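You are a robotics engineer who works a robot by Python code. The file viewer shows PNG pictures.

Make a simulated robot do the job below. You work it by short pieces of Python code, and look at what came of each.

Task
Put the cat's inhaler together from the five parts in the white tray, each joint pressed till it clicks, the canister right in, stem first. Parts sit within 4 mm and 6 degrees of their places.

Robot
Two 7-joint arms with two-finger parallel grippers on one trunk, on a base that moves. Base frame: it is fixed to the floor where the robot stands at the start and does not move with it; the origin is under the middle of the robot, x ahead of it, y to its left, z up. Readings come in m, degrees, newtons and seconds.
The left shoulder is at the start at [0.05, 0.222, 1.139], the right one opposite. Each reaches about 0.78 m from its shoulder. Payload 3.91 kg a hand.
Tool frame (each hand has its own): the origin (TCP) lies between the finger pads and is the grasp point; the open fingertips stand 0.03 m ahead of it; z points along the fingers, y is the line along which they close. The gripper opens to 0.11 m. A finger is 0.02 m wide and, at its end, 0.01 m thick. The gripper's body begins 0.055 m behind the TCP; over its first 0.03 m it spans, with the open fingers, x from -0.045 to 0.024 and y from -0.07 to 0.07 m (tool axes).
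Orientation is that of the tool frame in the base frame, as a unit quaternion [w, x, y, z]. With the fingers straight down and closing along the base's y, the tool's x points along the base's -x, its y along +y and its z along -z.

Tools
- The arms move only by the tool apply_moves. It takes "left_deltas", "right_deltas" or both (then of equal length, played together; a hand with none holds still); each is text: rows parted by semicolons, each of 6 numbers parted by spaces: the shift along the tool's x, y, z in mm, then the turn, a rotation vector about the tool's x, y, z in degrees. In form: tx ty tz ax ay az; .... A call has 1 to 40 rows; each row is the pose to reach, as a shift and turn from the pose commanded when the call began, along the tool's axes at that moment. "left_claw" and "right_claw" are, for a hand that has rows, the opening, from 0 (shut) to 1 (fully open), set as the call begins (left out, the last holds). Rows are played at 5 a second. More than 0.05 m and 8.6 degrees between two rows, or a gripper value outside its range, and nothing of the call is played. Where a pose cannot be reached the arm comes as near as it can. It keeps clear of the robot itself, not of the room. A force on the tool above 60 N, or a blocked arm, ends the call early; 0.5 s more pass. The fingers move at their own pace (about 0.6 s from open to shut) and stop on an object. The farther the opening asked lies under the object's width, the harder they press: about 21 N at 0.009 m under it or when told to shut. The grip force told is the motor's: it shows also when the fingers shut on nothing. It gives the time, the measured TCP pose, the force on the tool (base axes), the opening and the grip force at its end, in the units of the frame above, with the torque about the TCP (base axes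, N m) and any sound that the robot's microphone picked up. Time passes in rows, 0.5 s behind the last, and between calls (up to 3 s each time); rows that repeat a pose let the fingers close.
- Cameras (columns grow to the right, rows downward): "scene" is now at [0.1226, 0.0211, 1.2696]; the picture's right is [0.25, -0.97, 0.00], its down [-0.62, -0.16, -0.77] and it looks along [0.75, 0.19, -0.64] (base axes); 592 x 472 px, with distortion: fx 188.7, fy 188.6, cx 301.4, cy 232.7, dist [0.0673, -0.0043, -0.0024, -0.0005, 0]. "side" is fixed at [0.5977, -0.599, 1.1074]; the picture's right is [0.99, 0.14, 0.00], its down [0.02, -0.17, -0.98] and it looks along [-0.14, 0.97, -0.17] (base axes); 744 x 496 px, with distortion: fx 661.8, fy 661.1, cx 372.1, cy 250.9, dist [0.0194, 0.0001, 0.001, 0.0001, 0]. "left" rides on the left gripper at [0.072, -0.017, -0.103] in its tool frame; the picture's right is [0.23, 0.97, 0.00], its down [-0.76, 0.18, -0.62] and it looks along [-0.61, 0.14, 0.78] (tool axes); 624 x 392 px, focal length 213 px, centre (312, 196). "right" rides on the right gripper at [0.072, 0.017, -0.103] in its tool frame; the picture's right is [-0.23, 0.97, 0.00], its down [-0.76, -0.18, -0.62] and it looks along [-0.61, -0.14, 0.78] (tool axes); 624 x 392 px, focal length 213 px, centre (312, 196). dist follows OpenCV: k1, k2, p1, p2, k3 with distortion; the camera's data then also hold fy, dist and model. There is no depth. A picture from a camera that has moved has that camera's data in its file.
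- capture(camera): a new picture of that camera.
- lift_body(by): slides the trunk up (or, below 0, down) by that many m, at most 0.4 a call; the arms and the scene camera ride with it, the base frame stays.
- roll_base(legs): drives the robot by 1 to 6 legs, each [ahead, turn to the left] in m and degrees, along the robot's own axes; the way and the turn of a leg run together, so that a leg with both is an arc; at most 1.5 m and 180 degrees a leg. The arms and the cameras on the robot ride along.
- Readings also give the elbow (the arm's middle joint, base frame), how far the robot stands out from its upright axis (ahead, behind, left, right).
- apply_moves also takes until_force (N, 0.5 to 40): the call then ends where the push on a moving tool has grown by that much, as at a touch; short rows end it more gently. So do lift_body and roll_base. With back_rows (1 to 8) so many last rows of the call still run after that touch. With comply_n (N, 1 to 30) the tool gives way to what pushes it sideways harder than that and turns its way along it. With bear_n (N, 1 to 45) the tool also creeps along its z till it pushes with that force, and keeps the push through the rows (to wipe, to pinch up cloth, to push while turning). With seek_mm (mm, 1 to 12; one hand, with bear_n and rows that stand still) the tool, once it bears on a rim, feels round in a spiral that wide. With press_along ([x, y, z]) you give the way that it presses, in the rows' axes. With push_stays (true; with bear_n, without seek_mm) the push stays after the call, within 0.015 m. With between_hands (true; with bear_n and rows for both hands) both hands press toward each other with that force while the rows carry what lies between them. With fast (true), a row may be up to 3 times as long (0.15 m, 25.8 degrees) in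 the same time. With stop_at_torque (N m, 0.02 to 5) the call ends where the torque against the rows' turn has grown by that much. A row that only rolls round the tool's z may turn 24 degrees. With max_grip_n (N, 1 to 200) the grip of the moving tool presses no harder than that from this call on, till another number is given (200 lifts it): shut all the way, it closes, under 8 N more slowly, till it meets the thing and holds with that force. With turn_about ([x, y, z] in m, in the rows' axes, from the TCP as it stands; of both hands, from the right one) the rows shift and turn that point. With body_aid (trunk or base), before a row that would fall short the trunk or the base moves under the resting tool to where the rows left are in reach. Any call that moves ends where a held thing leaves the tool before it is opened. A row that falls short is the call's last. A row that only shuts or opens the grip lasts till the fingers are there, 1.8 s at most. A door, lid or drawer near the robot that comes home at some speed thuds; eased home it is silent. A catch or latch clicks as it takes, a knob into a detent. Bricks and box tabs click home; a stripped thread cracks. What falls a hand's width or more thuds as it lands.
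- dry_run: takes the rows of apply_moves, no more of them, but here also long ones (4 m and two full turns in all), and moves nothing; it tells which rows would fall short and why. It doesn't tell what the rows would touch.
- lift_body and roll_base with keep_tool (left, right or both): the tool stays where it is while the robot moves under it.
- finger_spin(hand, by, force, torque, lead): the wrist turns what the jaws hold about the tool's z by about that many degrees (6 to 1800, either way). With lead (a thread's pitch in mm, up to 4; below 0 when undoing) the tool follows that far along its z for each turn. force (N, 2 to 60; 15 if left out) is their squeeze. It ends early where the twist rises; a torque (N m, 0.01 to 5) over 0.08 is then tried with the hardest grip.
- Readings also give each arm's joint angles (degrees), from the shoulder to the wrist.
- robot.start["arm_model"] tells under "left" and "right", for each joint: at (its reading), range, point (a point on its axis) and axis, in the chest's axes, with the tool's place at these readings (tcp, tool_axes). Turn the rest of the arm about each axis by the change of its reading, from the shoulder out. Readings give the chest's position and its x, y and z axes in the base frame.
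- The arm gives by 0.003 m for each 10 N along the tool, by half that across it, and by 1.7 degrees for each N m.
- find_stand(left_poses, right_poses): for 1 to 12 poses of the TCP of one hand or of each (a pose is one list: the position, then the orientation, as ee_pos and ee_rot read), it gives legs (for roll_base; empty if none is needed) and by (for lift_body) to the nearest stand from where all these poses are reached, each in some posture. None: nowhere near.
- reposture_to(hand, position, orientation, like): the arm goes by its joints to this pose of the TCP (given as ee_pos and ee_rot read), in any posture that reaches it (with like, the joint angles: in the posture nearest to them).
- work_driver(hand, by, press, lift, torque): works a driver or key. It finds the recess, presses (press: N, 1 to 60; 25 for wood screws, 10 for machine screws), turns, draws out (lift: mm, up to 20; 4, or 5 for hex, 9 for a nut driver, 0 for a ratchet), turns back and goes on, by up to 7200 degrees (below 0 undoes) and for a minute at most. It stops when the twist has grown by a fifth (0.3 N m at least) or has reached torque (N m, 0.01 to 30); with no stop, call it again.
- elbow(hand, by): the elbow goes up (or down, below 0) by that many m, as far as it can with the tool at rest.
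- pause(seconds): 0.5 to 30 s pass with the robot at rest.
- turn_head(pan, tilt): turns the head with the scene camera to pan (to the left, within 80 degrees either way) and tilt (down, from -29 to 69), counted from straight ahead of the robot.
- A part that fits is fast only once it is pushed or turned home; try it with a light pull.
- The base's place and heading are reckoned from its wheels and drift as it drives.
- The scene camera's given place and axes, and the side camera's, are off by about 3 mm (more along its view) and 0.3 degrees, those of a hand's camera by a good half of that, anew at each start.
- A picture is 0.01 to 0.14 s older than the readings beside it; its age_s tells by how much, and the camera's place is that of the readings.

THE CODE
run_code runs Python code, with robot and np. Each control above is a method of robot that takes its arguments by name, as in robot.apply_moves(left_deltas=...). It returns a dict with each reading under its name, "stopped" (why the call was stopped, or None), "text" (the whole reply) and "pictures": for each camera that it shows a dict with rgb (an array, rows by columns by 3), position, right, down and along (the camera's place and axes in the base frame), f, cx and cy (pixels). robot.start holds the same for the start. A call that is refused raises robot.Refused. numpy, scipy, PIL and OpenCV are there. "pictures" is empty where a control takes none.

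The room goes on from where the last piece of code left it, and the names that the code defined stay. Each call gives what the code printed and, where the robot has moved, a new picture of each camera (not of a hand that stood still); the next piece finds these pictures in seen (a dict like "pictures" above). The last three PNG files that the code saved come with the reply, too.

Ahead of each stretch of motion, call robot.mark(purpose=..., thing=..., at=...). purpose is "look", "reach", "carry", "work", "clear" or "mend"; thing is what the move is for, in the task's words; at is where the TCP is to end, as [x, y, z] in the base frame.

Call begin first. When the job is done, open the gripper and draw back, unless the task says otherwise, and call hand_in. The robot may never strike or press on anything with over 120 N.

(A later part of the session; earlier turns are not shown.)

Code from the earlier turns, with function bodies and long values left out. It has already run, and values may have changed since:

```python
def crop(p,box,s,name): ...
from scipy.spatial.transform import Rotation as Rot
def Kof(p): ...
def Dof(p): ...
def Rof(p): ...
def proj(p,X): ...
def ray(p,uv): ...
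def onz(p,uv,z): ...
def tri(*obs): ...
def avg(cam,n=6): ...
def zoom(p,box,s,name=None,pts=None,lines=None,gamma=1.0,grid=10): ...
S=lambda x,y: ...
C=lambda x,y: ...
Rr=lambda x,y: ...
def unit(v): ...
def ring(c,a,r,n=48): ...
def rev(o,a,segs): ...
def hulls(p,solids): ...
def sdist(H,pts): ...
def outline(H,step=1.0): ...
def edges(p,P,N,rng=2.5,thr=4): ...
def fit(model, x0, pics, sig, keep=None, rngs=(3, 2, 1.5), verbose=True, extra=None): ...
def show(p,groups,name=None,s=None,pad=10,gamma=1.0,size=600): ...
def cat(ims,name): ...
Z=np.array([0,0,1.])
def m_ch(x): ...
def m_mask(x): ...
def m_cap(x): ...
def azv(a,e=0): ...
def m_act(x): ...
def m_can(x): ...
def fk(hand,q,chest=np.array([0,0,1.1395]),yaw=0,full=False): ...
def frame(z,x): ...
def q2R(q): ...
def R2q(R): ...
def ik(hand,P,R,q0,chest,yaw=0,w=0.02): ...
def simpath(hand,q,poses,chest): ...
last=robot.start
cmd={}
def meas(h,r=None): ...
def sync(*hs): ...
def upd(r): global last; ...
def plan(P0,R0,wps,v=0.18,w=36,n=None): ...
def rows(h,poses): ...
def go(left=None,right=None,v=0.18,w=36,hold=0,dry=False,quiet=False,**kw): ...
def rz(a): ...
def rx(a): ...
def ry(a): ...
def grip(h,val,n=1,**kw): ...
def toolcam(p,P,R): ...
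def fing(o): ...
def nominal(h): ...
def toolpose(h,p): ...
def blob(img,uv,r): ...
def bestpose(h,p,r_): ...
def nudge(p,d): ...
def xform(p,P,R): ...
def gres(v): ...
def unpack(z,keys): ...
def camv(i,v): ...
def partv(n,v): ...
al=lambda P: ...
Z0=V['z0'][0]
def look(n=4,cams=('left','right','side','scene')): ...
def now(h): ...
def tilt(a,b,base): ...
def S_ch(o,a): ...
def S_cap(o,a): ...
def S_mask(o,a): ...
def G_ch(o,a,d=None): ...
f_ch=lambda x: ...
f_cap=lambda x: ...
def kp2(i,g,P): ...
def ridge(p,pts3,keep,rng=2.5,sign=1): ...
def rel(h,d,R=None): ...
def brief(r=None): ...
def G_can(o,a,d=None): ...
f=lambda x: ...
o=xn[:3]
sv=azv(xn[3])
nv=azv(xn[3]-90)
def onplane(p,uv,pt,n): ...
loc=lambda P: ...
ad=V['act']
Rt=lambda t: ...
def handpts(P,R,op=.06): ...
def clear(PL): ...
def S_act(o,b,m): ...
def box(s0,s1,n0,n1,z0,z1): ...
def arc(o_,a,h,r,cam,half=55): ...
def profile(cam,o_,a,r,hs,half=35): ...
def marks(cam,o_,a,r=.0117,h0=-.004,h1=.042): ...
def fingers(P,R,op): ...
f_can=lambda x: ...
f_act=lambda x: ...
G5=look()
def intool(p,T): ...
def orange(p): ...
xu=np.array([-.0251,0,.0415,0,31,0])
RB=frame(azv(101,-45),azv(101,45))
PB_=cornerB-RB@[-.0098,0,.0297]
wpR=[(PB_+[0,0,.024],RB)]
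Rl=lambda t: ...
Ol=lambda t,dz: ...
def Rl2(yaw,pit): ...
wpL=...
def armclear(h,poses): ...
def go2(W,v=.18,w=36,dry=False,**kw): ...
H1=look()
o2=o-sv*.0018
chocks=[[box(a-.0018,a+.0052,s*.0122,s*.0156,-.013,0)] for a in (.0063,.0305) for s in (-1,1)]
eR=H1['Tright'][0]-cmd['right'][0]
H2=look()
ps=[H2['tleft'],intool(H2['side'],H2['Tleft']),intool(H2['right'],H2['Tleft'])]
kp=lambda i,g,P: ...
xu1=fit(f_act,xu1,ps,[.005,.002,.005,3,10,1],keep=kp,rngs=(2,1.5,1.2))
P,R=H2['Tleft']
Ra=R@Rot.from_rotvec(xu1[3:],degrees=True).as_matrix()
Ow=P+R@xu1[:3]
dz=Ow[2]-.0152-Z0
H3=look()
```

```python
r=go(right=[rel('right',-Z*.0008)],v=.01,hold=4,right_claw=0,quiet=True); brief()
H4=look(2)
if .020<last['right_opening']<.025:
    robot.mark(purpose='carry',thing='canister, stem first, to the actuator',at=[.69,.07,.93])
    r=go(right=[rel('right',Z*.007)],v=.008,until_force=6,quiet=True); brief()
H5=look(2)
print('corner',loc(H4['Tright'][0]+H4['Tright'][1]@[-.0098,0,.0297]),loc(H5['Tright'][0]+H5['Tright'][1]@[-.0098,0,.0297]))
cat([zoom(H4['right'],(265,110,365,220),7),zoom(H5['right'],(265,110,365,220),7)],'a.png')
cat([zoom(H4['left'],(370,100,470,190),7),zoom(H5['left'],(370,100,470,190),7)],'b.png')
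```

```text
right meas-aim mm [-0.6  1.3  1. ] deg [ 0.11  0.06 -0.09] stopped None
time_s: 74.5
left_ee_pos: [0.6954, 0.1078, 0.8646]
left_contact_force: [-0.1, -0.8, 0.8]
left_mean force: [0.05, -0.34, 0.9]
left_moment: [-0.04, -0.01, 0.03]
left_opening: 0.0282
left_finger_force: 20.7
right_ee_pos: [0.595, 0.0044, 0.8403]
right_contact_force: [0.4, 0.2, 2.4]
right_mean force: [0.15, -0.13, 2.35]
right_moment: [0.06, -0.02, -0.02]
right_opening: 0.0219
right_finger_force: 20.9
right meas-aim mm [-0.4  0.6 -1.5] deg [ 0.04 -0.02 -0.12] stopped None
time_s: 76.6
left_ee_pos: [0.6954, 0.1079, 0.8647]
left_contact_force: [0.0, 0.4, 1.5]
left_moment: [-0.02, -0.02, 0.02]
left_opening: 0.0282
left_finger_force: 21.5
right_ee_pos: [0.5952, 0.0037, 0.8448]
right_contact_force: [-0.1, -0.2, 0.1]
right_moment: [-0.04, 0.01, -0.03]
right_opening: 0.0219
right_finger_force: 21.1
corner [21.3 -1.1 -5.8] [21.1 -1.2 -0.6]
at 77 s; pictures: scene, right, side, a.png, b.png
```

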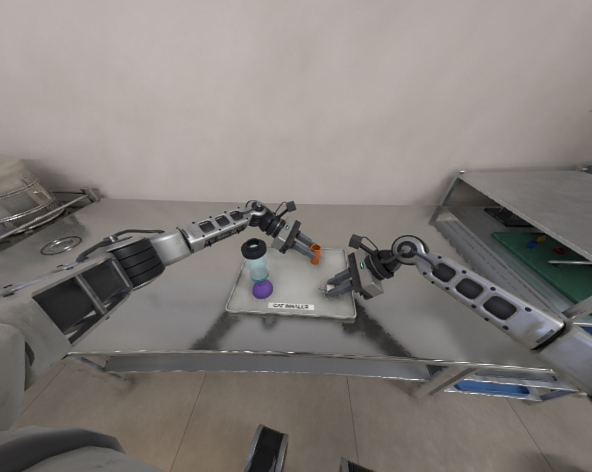

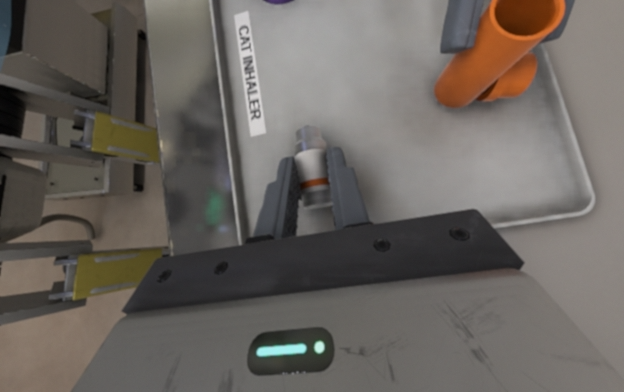

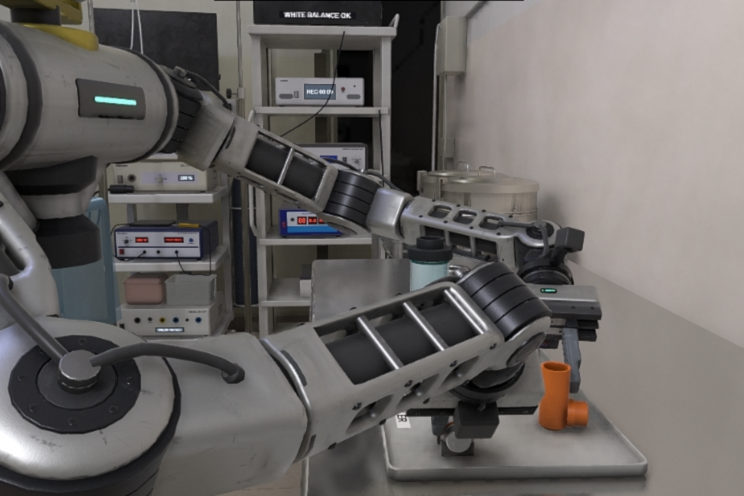

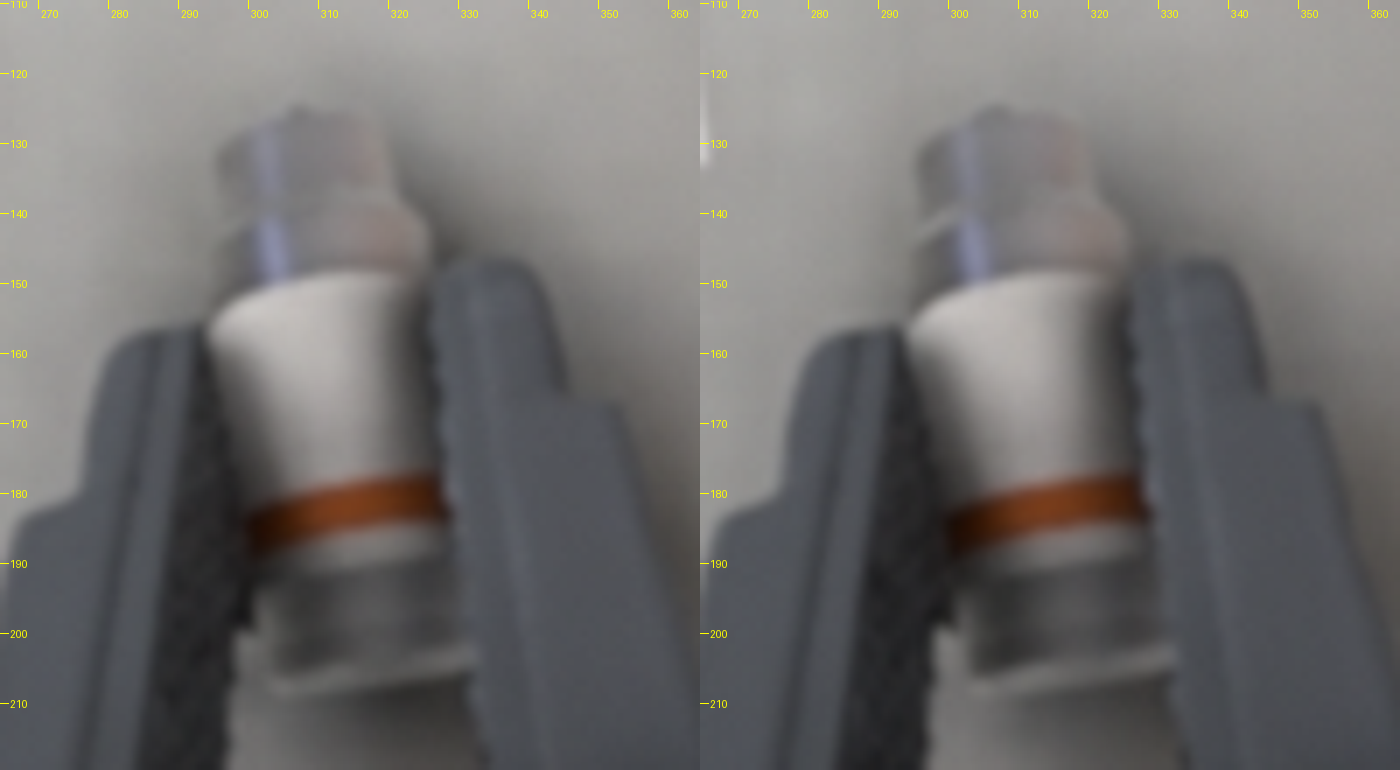

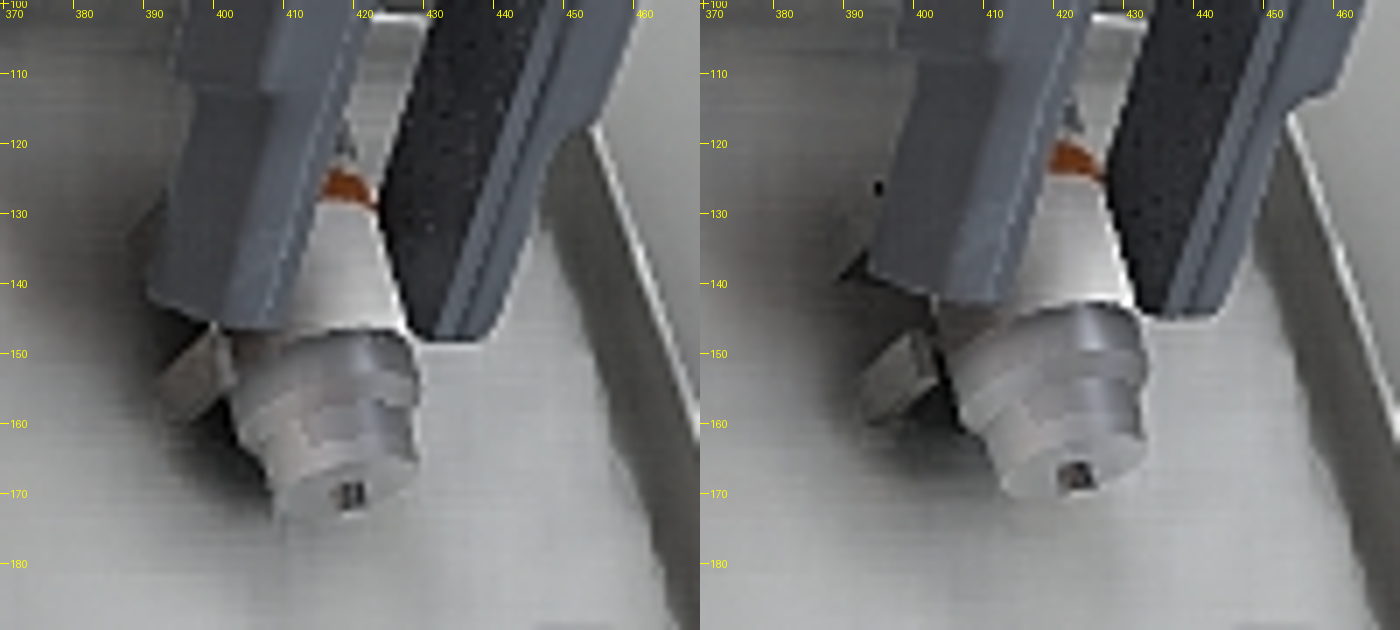

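```python
def cax(x): return unit([np.sin(np.radians(x[3])),np.radians(x[4]),np.cos(np.radians(x[3]))])
f_can=lambda x:G_can(x[:3],cax(x))[:1]
P,R=H4['Tright']; x0=np.r_[R.T@(o-sv*.0022-P),45,0]; print(x0); x0[1]=0
ps=[H5['tright'],intool(H5['left'],H5['Tright'])]
xt=fit(f_can,x0,ps,[.001,.0005,.001,1,1],keep=lambda i,g,P:[(P[:,1]<150)|(P[:,1]>203),P[:,1]>146][i],rngs=(2,1.5))
print(marks(H5['tright'],xt[:3],cax(xt)))
ps=[H5['tleft'],intool(H5['side'],H5['Tleft']),intool(H5['right'],H5['Tleft']),intool(H5['scene'],H5['Tleft'])]
kp=lambda i,g,P:[(P[:,1]<140)|((P[:,1]>185)&(P[:,0]>290)),(P[:,0]>548)|(P[:,1]>412),(P[:,1]>52)|(P[:,0]>520),P[:,0]>315][i]
xu1=fit(f_act,[-.0253,0,.0428,-2,32,0],ps,[.005,.002,.005,3,10,1],keep=kp,rngs=(2,1.5,1.2))
P,R=H5['Tleft']; Ra=R@Rot.from_rotvec(xu1[3:],degrees=True).as_matrix(); Ow=P+R@xu1[:3]; Mw=Ow+Ra[:,0]*ad[6]; print('axis',Ra[:,0],'mouth',Mw)
cat([show(p,f_act(xu1),size=500) for p in ps],'a.png')
tipT=xt[:3]+cax(xt)*.060; midT=xt[:3]+cax(xt)*.023
aF=50; Rr_=lambda t:frame(azv(101+(aF-101)*t,-45),Z)@rz(-180*t)
end=Mw+Z*(.012+.037)
wpR=[rel('right',Z*.03)]+[(np.array(O)-Rr_(t)@midT,Rr_(t)) for t,O in ((.3,[.615,.02,.895]),(.65,[.655,.04,.925]),(.9,[.686,.074,.928]),(1,end))]
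PL=go2({'right':wpR},v=.12,dry=True); clear(PL); armclear('right',PL['right'])
```

```text
[-0.0223  0.0011  0.0089 45.      0.    ]
fit [-0.0224  0.0004  0.0093 44.526  -0.2483] [(0, 0, 98, 0.25), (1, 0, 69, 0.22)]
[(np.float64(-1.3), np.float64(1.7)), (np.float64(1.2), np.float64(-1.9)), (np.float64(9.8), np.float64(1.8)), (np.float64(13.0), np.float64(-3.5)), (np.float64(17.5), np.float64(4.4)), (np.float64(38.0), np.float64(-3.6))]
fit [-0.0258  0.0004  0.0432 -0.2684 30.3537 -0.8378] [(0, 0, 94, 0.32), (1, 0, 142, 0.57), (2, 0, 235, 0.19), (3, 0, 26, 0.57)]
axis [ 0.0198 -0.0086  0.9998] mouth [0.6954 0.0835 0.8693]
25 rows: every row is in reach
hands [0.05  0.047 0.045 0.046 0.049 0.052 0.055 0.061 0.066 0.07  0.072 0.074 0.077 0.077 0.075 0.072 0.07  0.064 0.058 0.052 0.045 0.038 0.033 0.029 0.028]
right stack [0.154 0.154 0.153 0.152 0.15  0.148 0.146 0.144 0.141 0.138 0.136 0.133 0.131 0.129 0.127 0.125 0.122 0.119 0.117 0.116 0.115 0.113 0.107 0.103 0.103] low 0.822
right forearm-stack [0.267 0.268 0.268 0.268 0.268 0.269 0.27  0.271 0.27  0.268 0.265 0.262 0.259 0.256 0.254 0.25  0.244 0.236 0.227 0.219 0.211 0.202 0.195 0.19  0.189] [  85.   20.  -98.   92. -120.   41. -144.]
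at 77 s; pictures: scene, side, a.png
```

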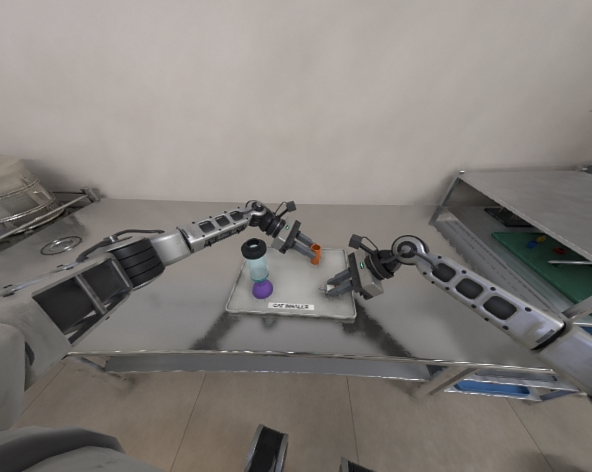

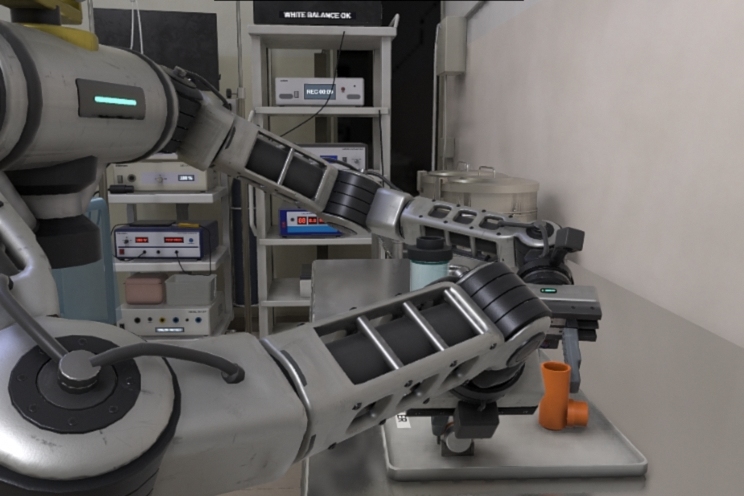

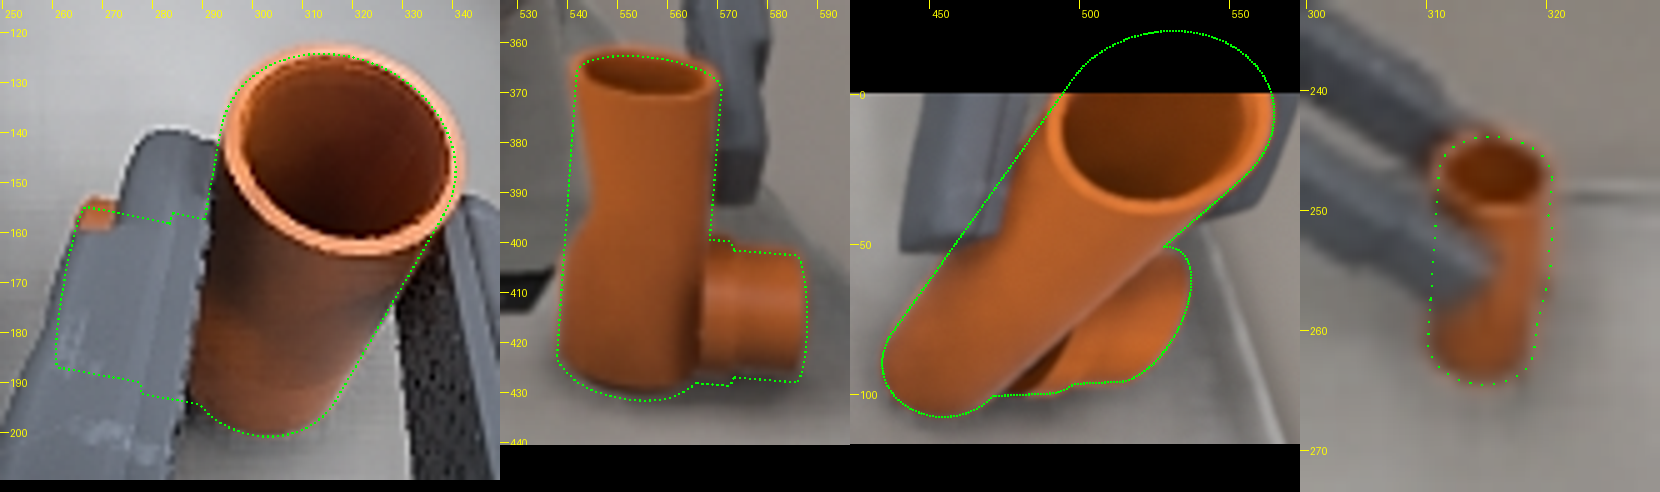

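```python
r=go2({'right':wpR},v=.12); brief()
I1=look(); print(last['right_joint angles'])
P,R=I1['Tright']; cw=P+R@xt[:3]; ca=R@cax(xt); print('tip',cw+ca*.06,ca)
ACT=[S_act(Ow,Ra[:,0],-Ra[:,1])]
cat([show(I1[c],G_can(cw,ca)[:1]+ACT,size=800) for c in ('left','right','side')],'a.png')
show(I1['scene'],G_can(cw,ca)[:1]+ACT,'b.png',size=800)
```

```text
right meas-aim mm [ 0.4  0.4 -0.3] deg [-0.15 -0.36  0.16]
time_s: 82.1
left_ee_pos: [0.6954, 0.1078, 0.8646]
left_contact_force: [0.0, 0.1, 1.6]
left_moment: [-0.04, -0.01, 0.0]
left_opening: 0.0282
left_finger_force: 21.2
right_ee_pos: [0.6817, 0.0674, 0.9326]
right_contact_force: [0.6, 0.4, -0.2]
right_moment: [-0.02, 0.02, 0.02]
right_opening: 0.0219
right_finger_force: 20.8
[72.2, 19.7, -80.9, 92.5, -125.6, 52.0, -153.2]
tip [0.6963 0.0838 0.8812] [ 0.0158  0.0009 -0.9999]
at 82 s; pictures: scene, right, side, a.png, b.png
```

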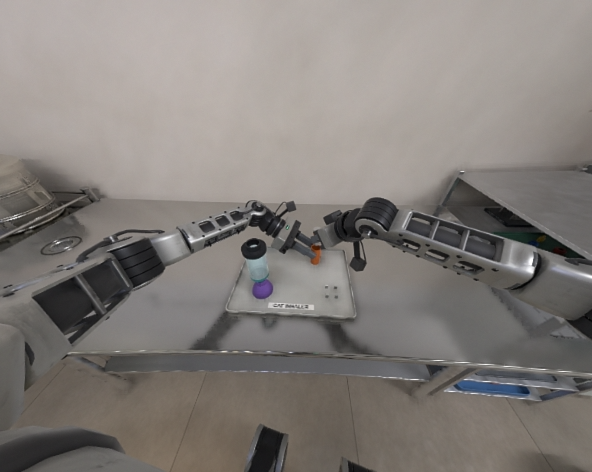

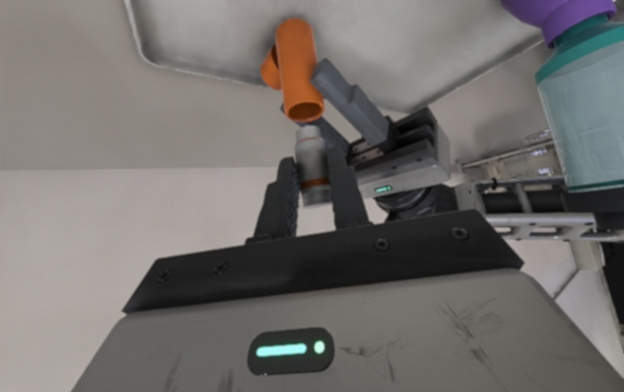

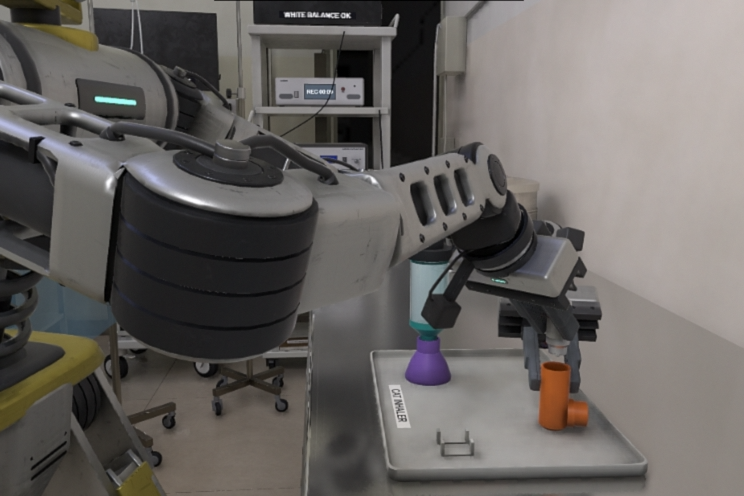

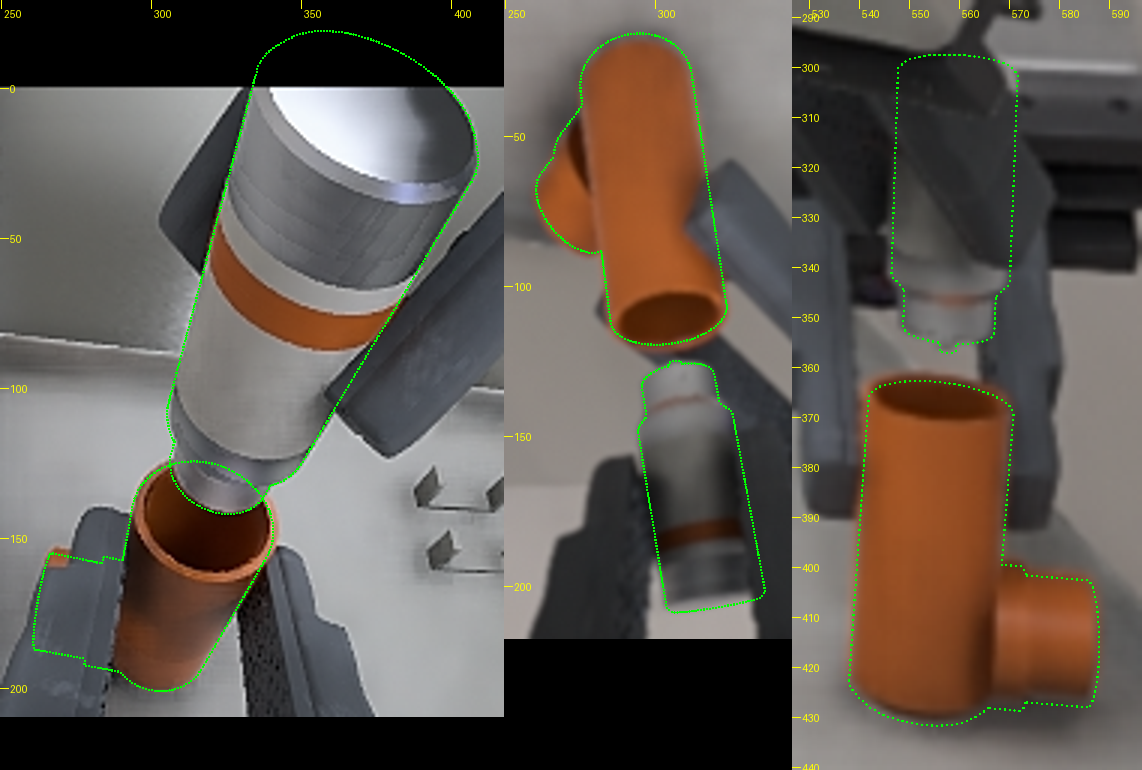

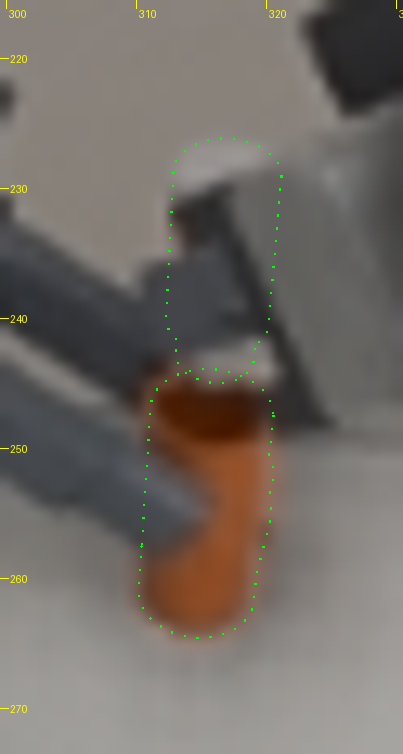

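```python
camL=dict(I1['left'],rgb=H5['left']['rgb'])
Er=ridge(camL,ring(Mw,Z,.0137,90),lambda q:q[:,0]>0,3.5,-1)
def fA(x):
    b=tilt(x[3],x[4],Z); m=unit(azv(x[5])-b*(azv(x[5])@b)); return [S_act(x[:3]-b*ad[6],b,m)]
ps=[I1['right'],I1['side'],I1['scene'],I1['left']]
kp=lambda i,g,P:[(P[:,0]<300)|(P[:,1]<55)|(P[:,1]>100),P[:,0]>0,(P[:,0]>315)&(P[:,1]>250),(P[:,1]>180)&(P[:,0]>290)][i]
xA=fit(fA,np.r_[Mw,0,0,0],ps,[.005]*3+[2,2,3],keep=kp,rngs=(2,1.5),extra=lambda x:2*sdist(hulls(camL,[ring(x[:3],tilt(x[3],x[4],Z),.0137)]),Er))
print('ring res',np.round(np.percentile(sdist(hulls(camL,[ring(xA[:3],tilt(xA[3],xA[4],Z),.0137)]),Er),[10,50,90]),2))
fC=lambda x:G_can(x[:3]-tilt(x[3],x[4],-Z)*.0443,tilt(x[3],x[4],-Z))[:1]
pc=[I1['left'],I1['side'],I1['right']]
kp=lambda i,g,P:[(P[:,1]<128)&((P[:,0]<345)|(P[:,1]<60)|(P[:,1]>112)),(P[:,1]>340),(P[:,1]<150)|(P[:,1]>203)][i]
xC=fit(fC,np.r_[cw+ca*.0443,0,0],pc,[.005]*3+[2,2],keep=kp,rngs=(2,1.5))
print('canister shoulder - mouth mm',((xC[:3]-xA[:3])*1000).round(2))
cat([show(I1[c],fC(xC)+fA(xA),size=800) for c in ('left','right','side')],'a.png')
P,R=I1['Tright']; print('finger low corner above mouth',(P+R@[.0098,0,.0297])[2]-xA[2])
```

```text
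fit [ 0.6948  0.0829  0.8705 -0.0918 -1.3821 -0.9359] [(0, 0, 198, 0.33), (1, 0, 211, 0.37), (2, 0, 16, 0.68), (3, 0, 44, 0.19)]
ring res [-0.49 -0.17  0.47]
fit [ 0.6957  0.0833  0.8968  0.1979 -0.7447] [(0, 0, 211, 0.18), (1, 0, 52, 0.51), (2, 0, 77, 0.28)]
canister shoulder - mouth mm [ 0.92  0.41 26.37]
finger low corner above mouth 0.03354905065626412
at 82 s; pictures: a.png
```

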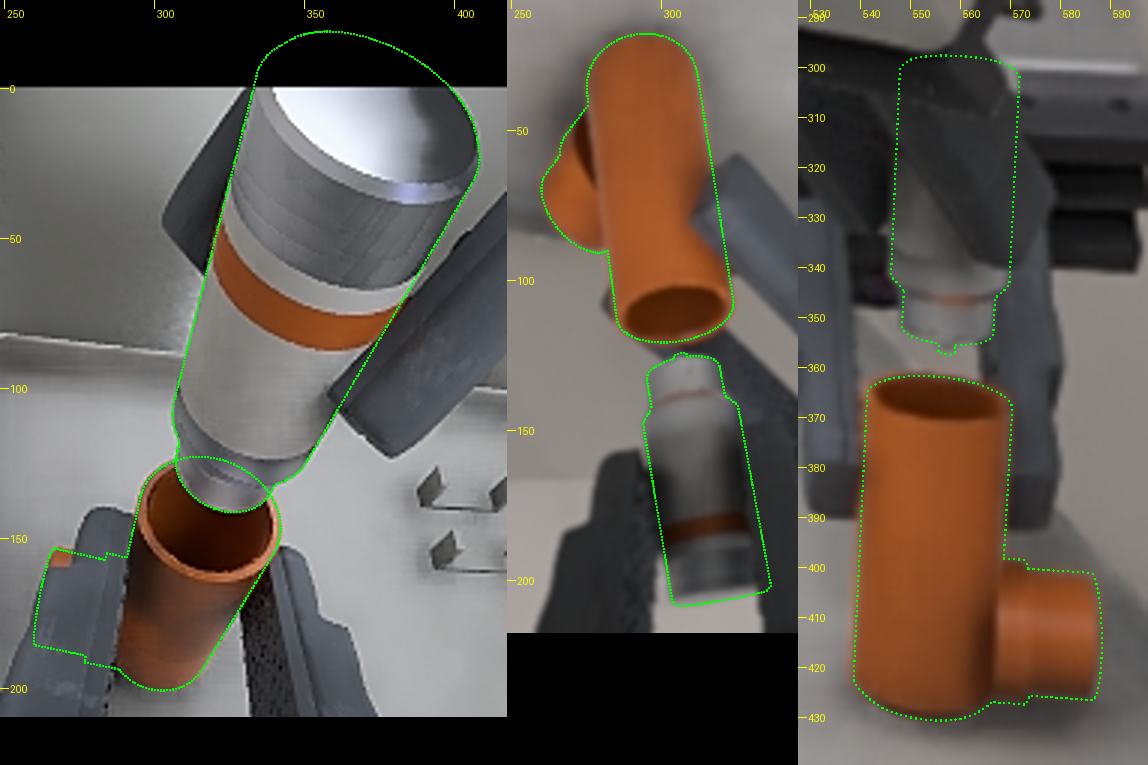

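```python
robot.mark(purpose='work',thing='feed the canister into the actuator, stem first',at=(cmd['right'][0]+[0,0,-.032]).tolist())
r=go(right=[rel('right',[-.0009,-.0004,-.010]),rel('right',[-.0009,-.0004,-.0325])],v=.016,until_force=4,quiet=True); brief()
if r['stopped']: cmd['right']=now('right')
I2=look()
P,R=I2['Tright']; print('finger low corner above mouth',(P+R@[.0098,0,.0297])[2]-xA[2], P-I1['Tright'][0])
cat([zoom(I2['left'],(270,50,400,210),5),zoom(I2['right'],(260,40,370,215),5),zoom(I2['side'],(520,320,600,440),7)],'a.png')
```

```text
right meas-aim mm [-0.4 -0.7  0.5] deg [-0.13 -0.21 -0.02] stopped None
time_s: 85.1
left_ee_pos: [0.6954, 0.1078, 0.8646]
left_contact_force: [-0.4, -0.4, 1.4]
left_moment: [-0.05, -0.01, -0.02]
left_opening: 0.0282
left_finger_force: 21.1
right_ee_pos: [0.6797, 0.0649, 0.9001]
right_contact_force: [0.6, 1.0, -0.3]
right_moment: [0.01, 0.0, 0.02]
right_opening: 0.0219
right_finger_force: 20.9
finger low corner above mouth 0.0015206794450915995 [-0.0016 -0.0007 -0.032 ]
at 85 s; pictures: scene, right, side, a.png
```

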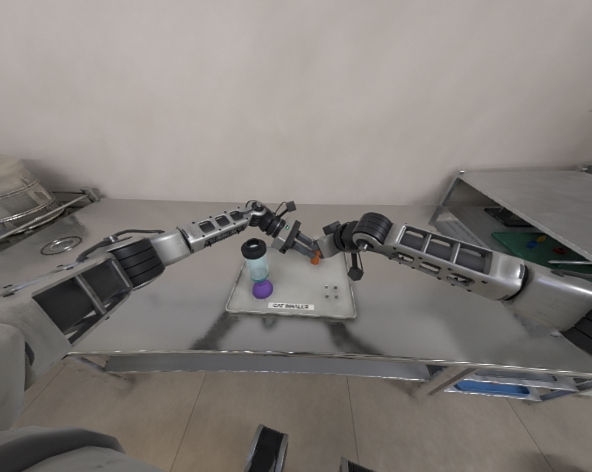

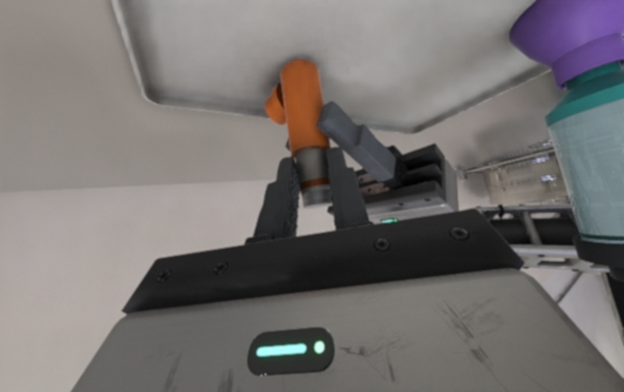

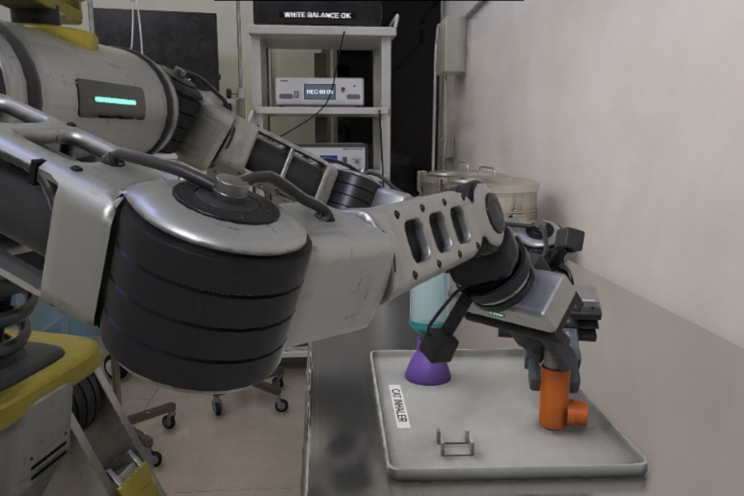

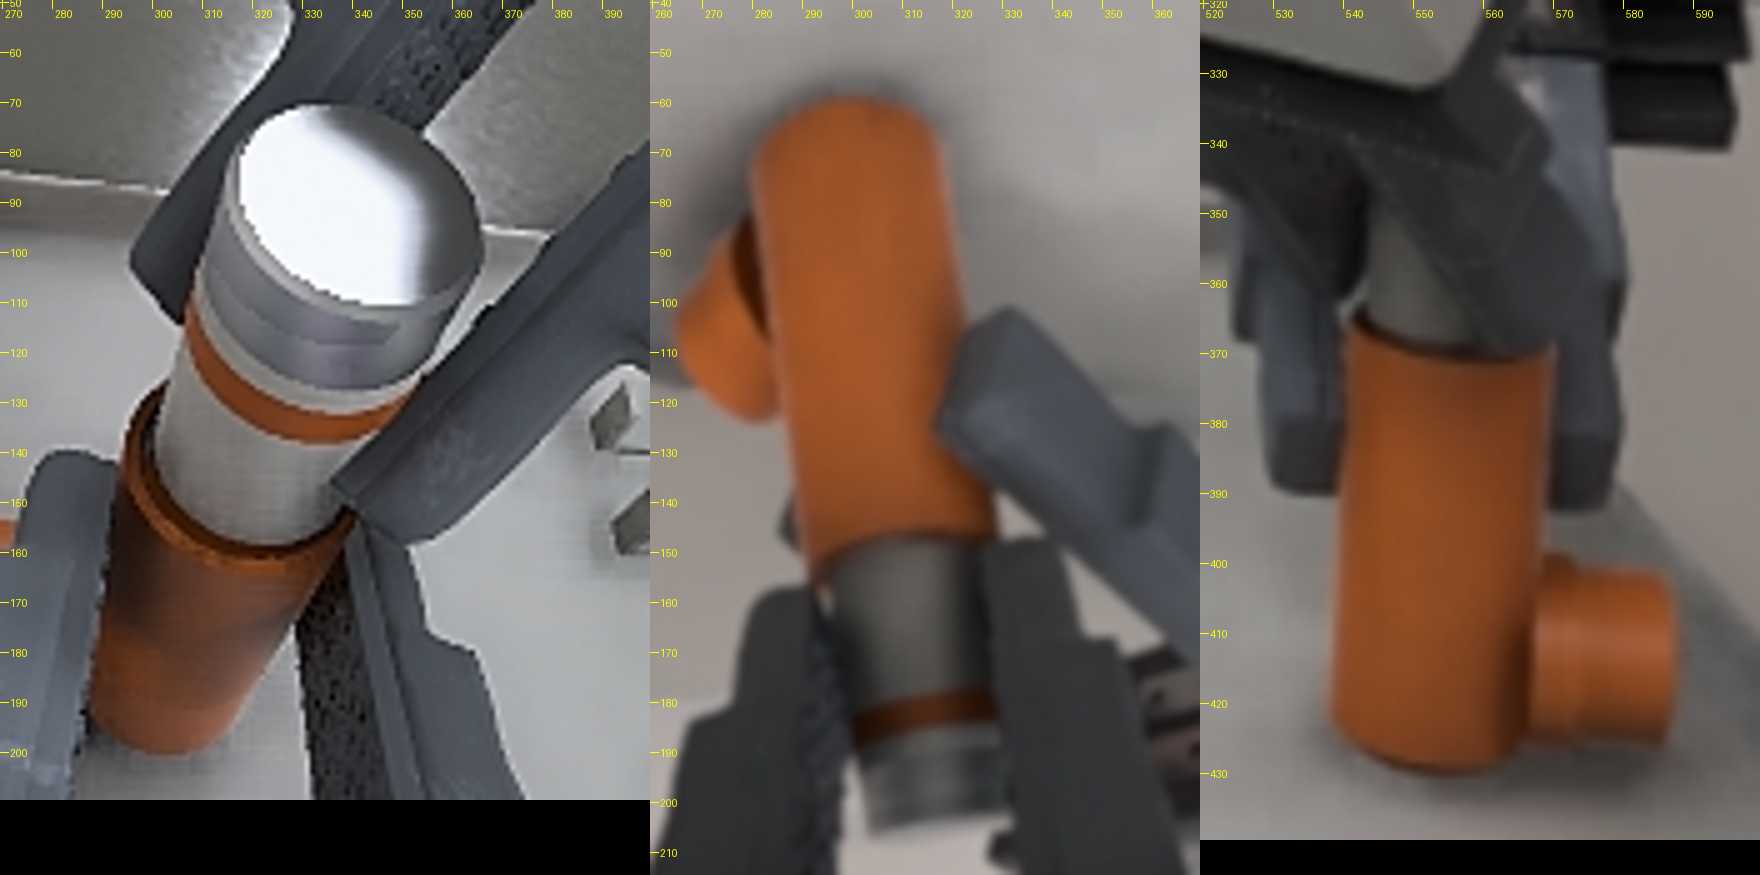

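```python
r=upd(robot.apply_moves(right_deltas='0 0 0 0 0 0',right_claw=.0275/.11)); brief()
I3=look()
cat([zoom(I3['left'],(270,50,400,210),5),zoom(I3['right'],(260,40,370,215),5),zoom(I3['side'],(520,320,600,440),7)],'a.png')
```

```text
time_s: 85.7
left_ee_pos: [0.6954, 0.1079, 0.8646]
left_contact_force: [0.1, -1.0, 1.2]
left_mean force: [-0.55, 0.0, 0.92]
left_moment: [-0.03, -0.02, 0.01]
left_opening: 0.0282
left_finger_force: 21.2
right_ee_pos: [0.6796, 0.0672, 0.8998]
right_contact_force: [0.8, -0.8, -0.3]
right_mean force: [0.08, -0.06, 0.02]
right_moment: [-0.04, -0.02, -0.01]
right_opening: 0.0278
right_finger_force: 0.1
at 86 s; pictures: scene, right, side, a.png
```

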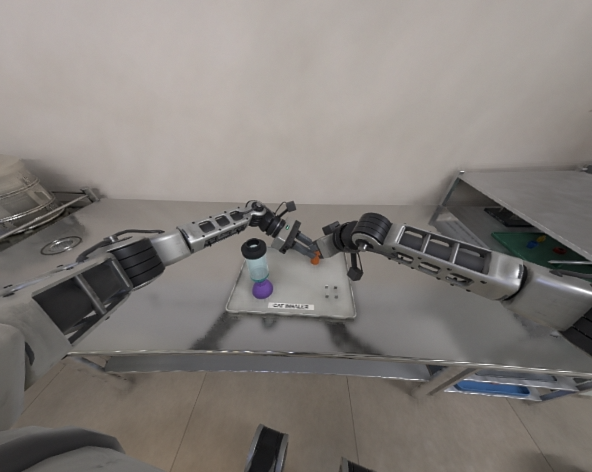

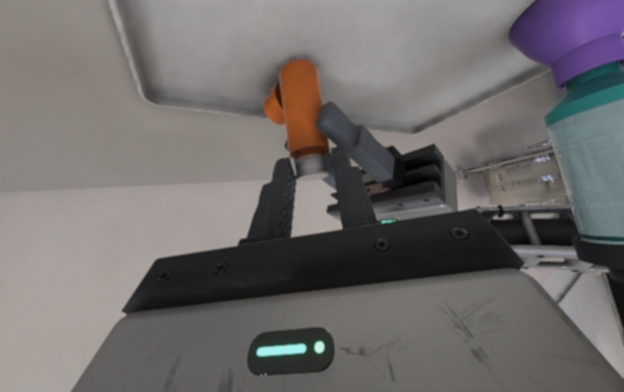

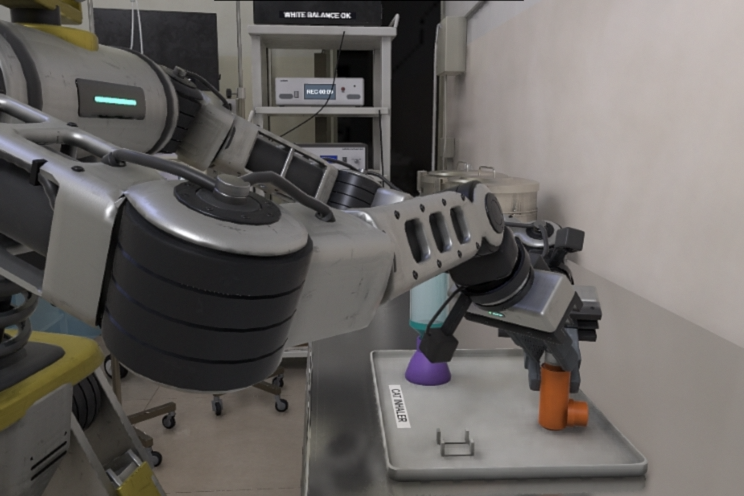

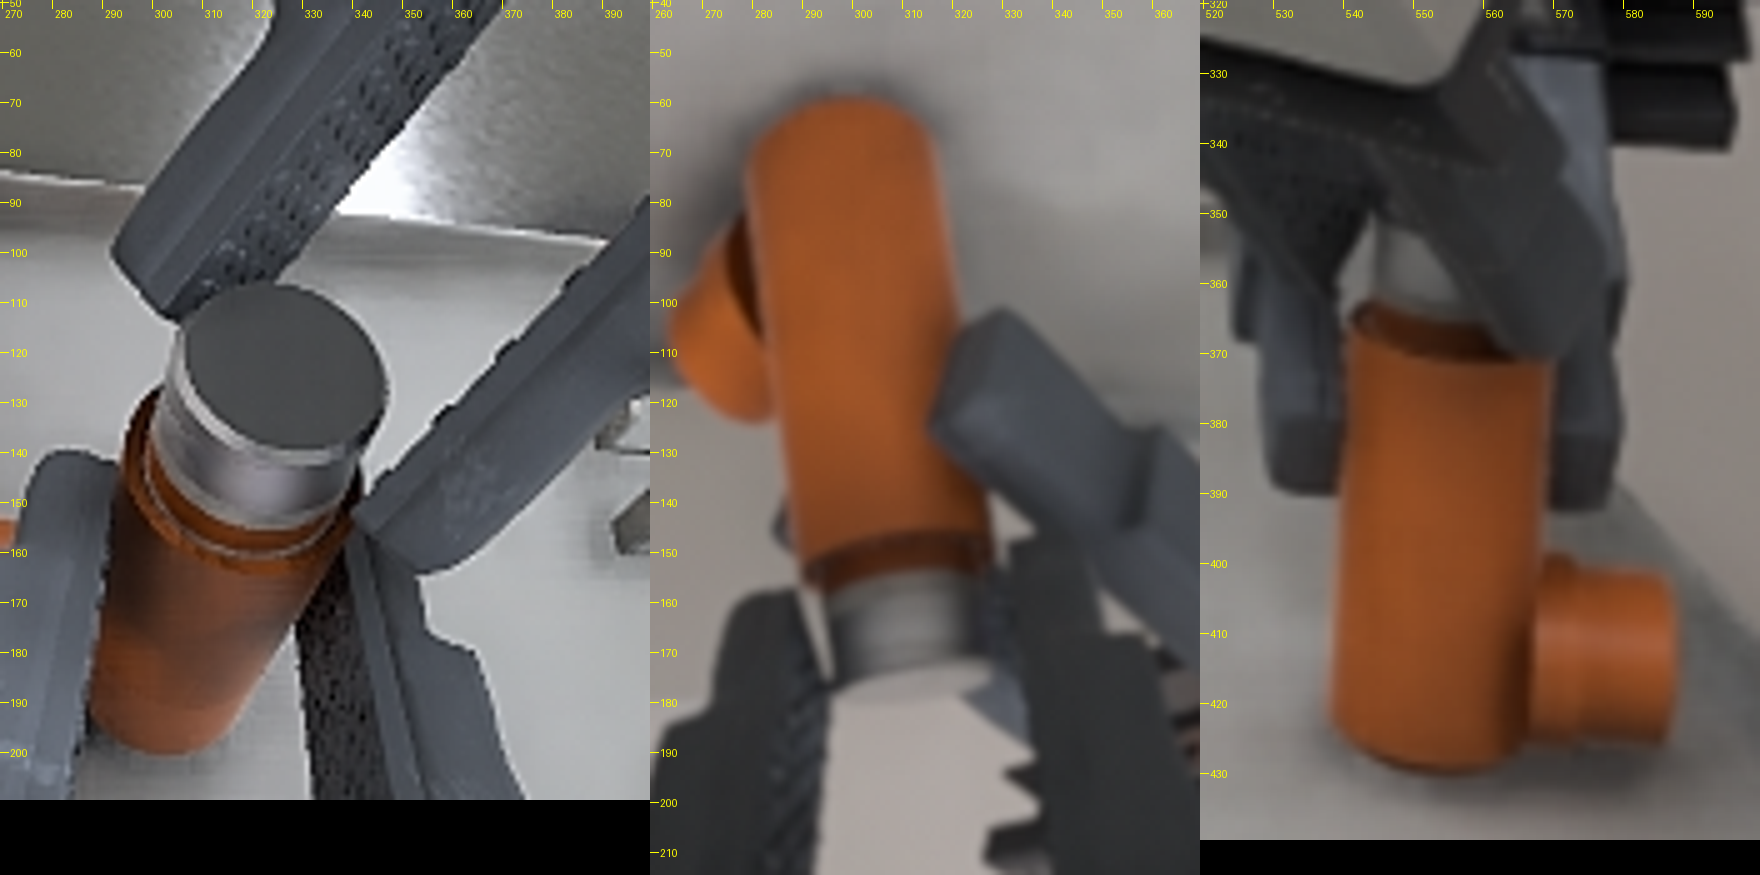

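```python
fT=lambda x:[rev(x[:3],-Z,[[(0,.0104),(.0012,.0116),(.012,.0116)]])]
xT=fit(fT,xA[:3]+[0,0,.0175],[I3['left']],[.0005,.0005,.004],keep=lambda i,g,P:P[:,1]<132); print('proud',xT[2]-xA[2],marks(I3['right'],xA[:3],Z,h0=-.003,h1=.022))
P,R=I3['Tright']; edge=P+R@[.0098,0,.0297]; d=xA[:3]-edge; print(d)
robot.mark(purpose='work',thing='press the canister right into the actuator',at=(cmd['right'][0]+[d[0],d[1],.01]).tolist())
r=go(right=[rel('right',[d[0]*.3,d[1]*.3,.0215])],v=.05,quiet=True)
r=go(right=[rel('right',[d[0]*.7,d[1]*.7,0]),rel('right',[d[0]*.7,d[1]*.7,-.018])],v=.009,right_claw=0,until_force=14,quiet=True); brief()
if r['stopped']: cmd['right']=now('right')
I4=look(); P,R=I4['Tright']; print('edge-mouth',P+R@[.0098,0,.0297]-xA[:3],marks(I4['right'],xA[:3],Z,h0=-.003,h1=.022))
cat([zoom(I4['left'],(270,50,400,210),5),zoom(I4['right'],(260,40,370,215),5),zoom(I4['side'],(520,320,600,440),7)],'a.png')
```

```text
fit [0.6952 0.083  0.8888] [(0, 0, 76, 0.14)]
proud 0.018288537211332723 [(np.float64(-1.1), np.float64(-0.9)), (np.float64(4.3), np.float64(2.8)), (np.float64(17.9), np.float64(2.6))]
[ 0.0058  0.0053 -0.0017]
right meas-aim mm [-1.6  0.4  0.4] deg [-0.13 -0.21 -0.02] stopped None
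right meas-aim mm [ 0.5  0.9 12.4] deg [ 0.49 -0.65  0.27] stopped stopped in row 15 (right hand): the force on the tool changed by as much as was asked; the commanded pose now lies on the row's line, as far along as the tool got
time_s: 90.9
left_ee_pos: [0.6953, 0.1077, 0.8646]
left_contact_force: [0.2, 0.8, 0.1]
left_moment: [-0.04, -0.01, 0.02]
left_opening: 0.0282
left_finger_force: 20.5
right_ee_pos: [0.6864, 0.0718, 0.9155]
right_contact_force: [0.8, -0.4, 2.6]
right_moment: [0.04, 0.03, -0.01]
right_opening: 0.0
right_finger_force: 16.0
stopped in row 15 (right hand): the force on the tool changed by as much as was asked; the commanded pose now lies on the row's line, as far along as the tool got
edge-mouth [ 0.0004 -0.0007  0.0175] [(np.float64(-1.8), np.float64(1.5)), (np.float64(-0.1), np.float64(-2.7)), (np.float64(3.6), np.float64(5.6)), (np.float64(7.3), np.float64(-2.1)), (np.float64(17.6), np.float64(-3.0)), (np.float64(21.1), np.float64(-1.5))]
at 91 s; pictures: scene, right, side, a.png
```

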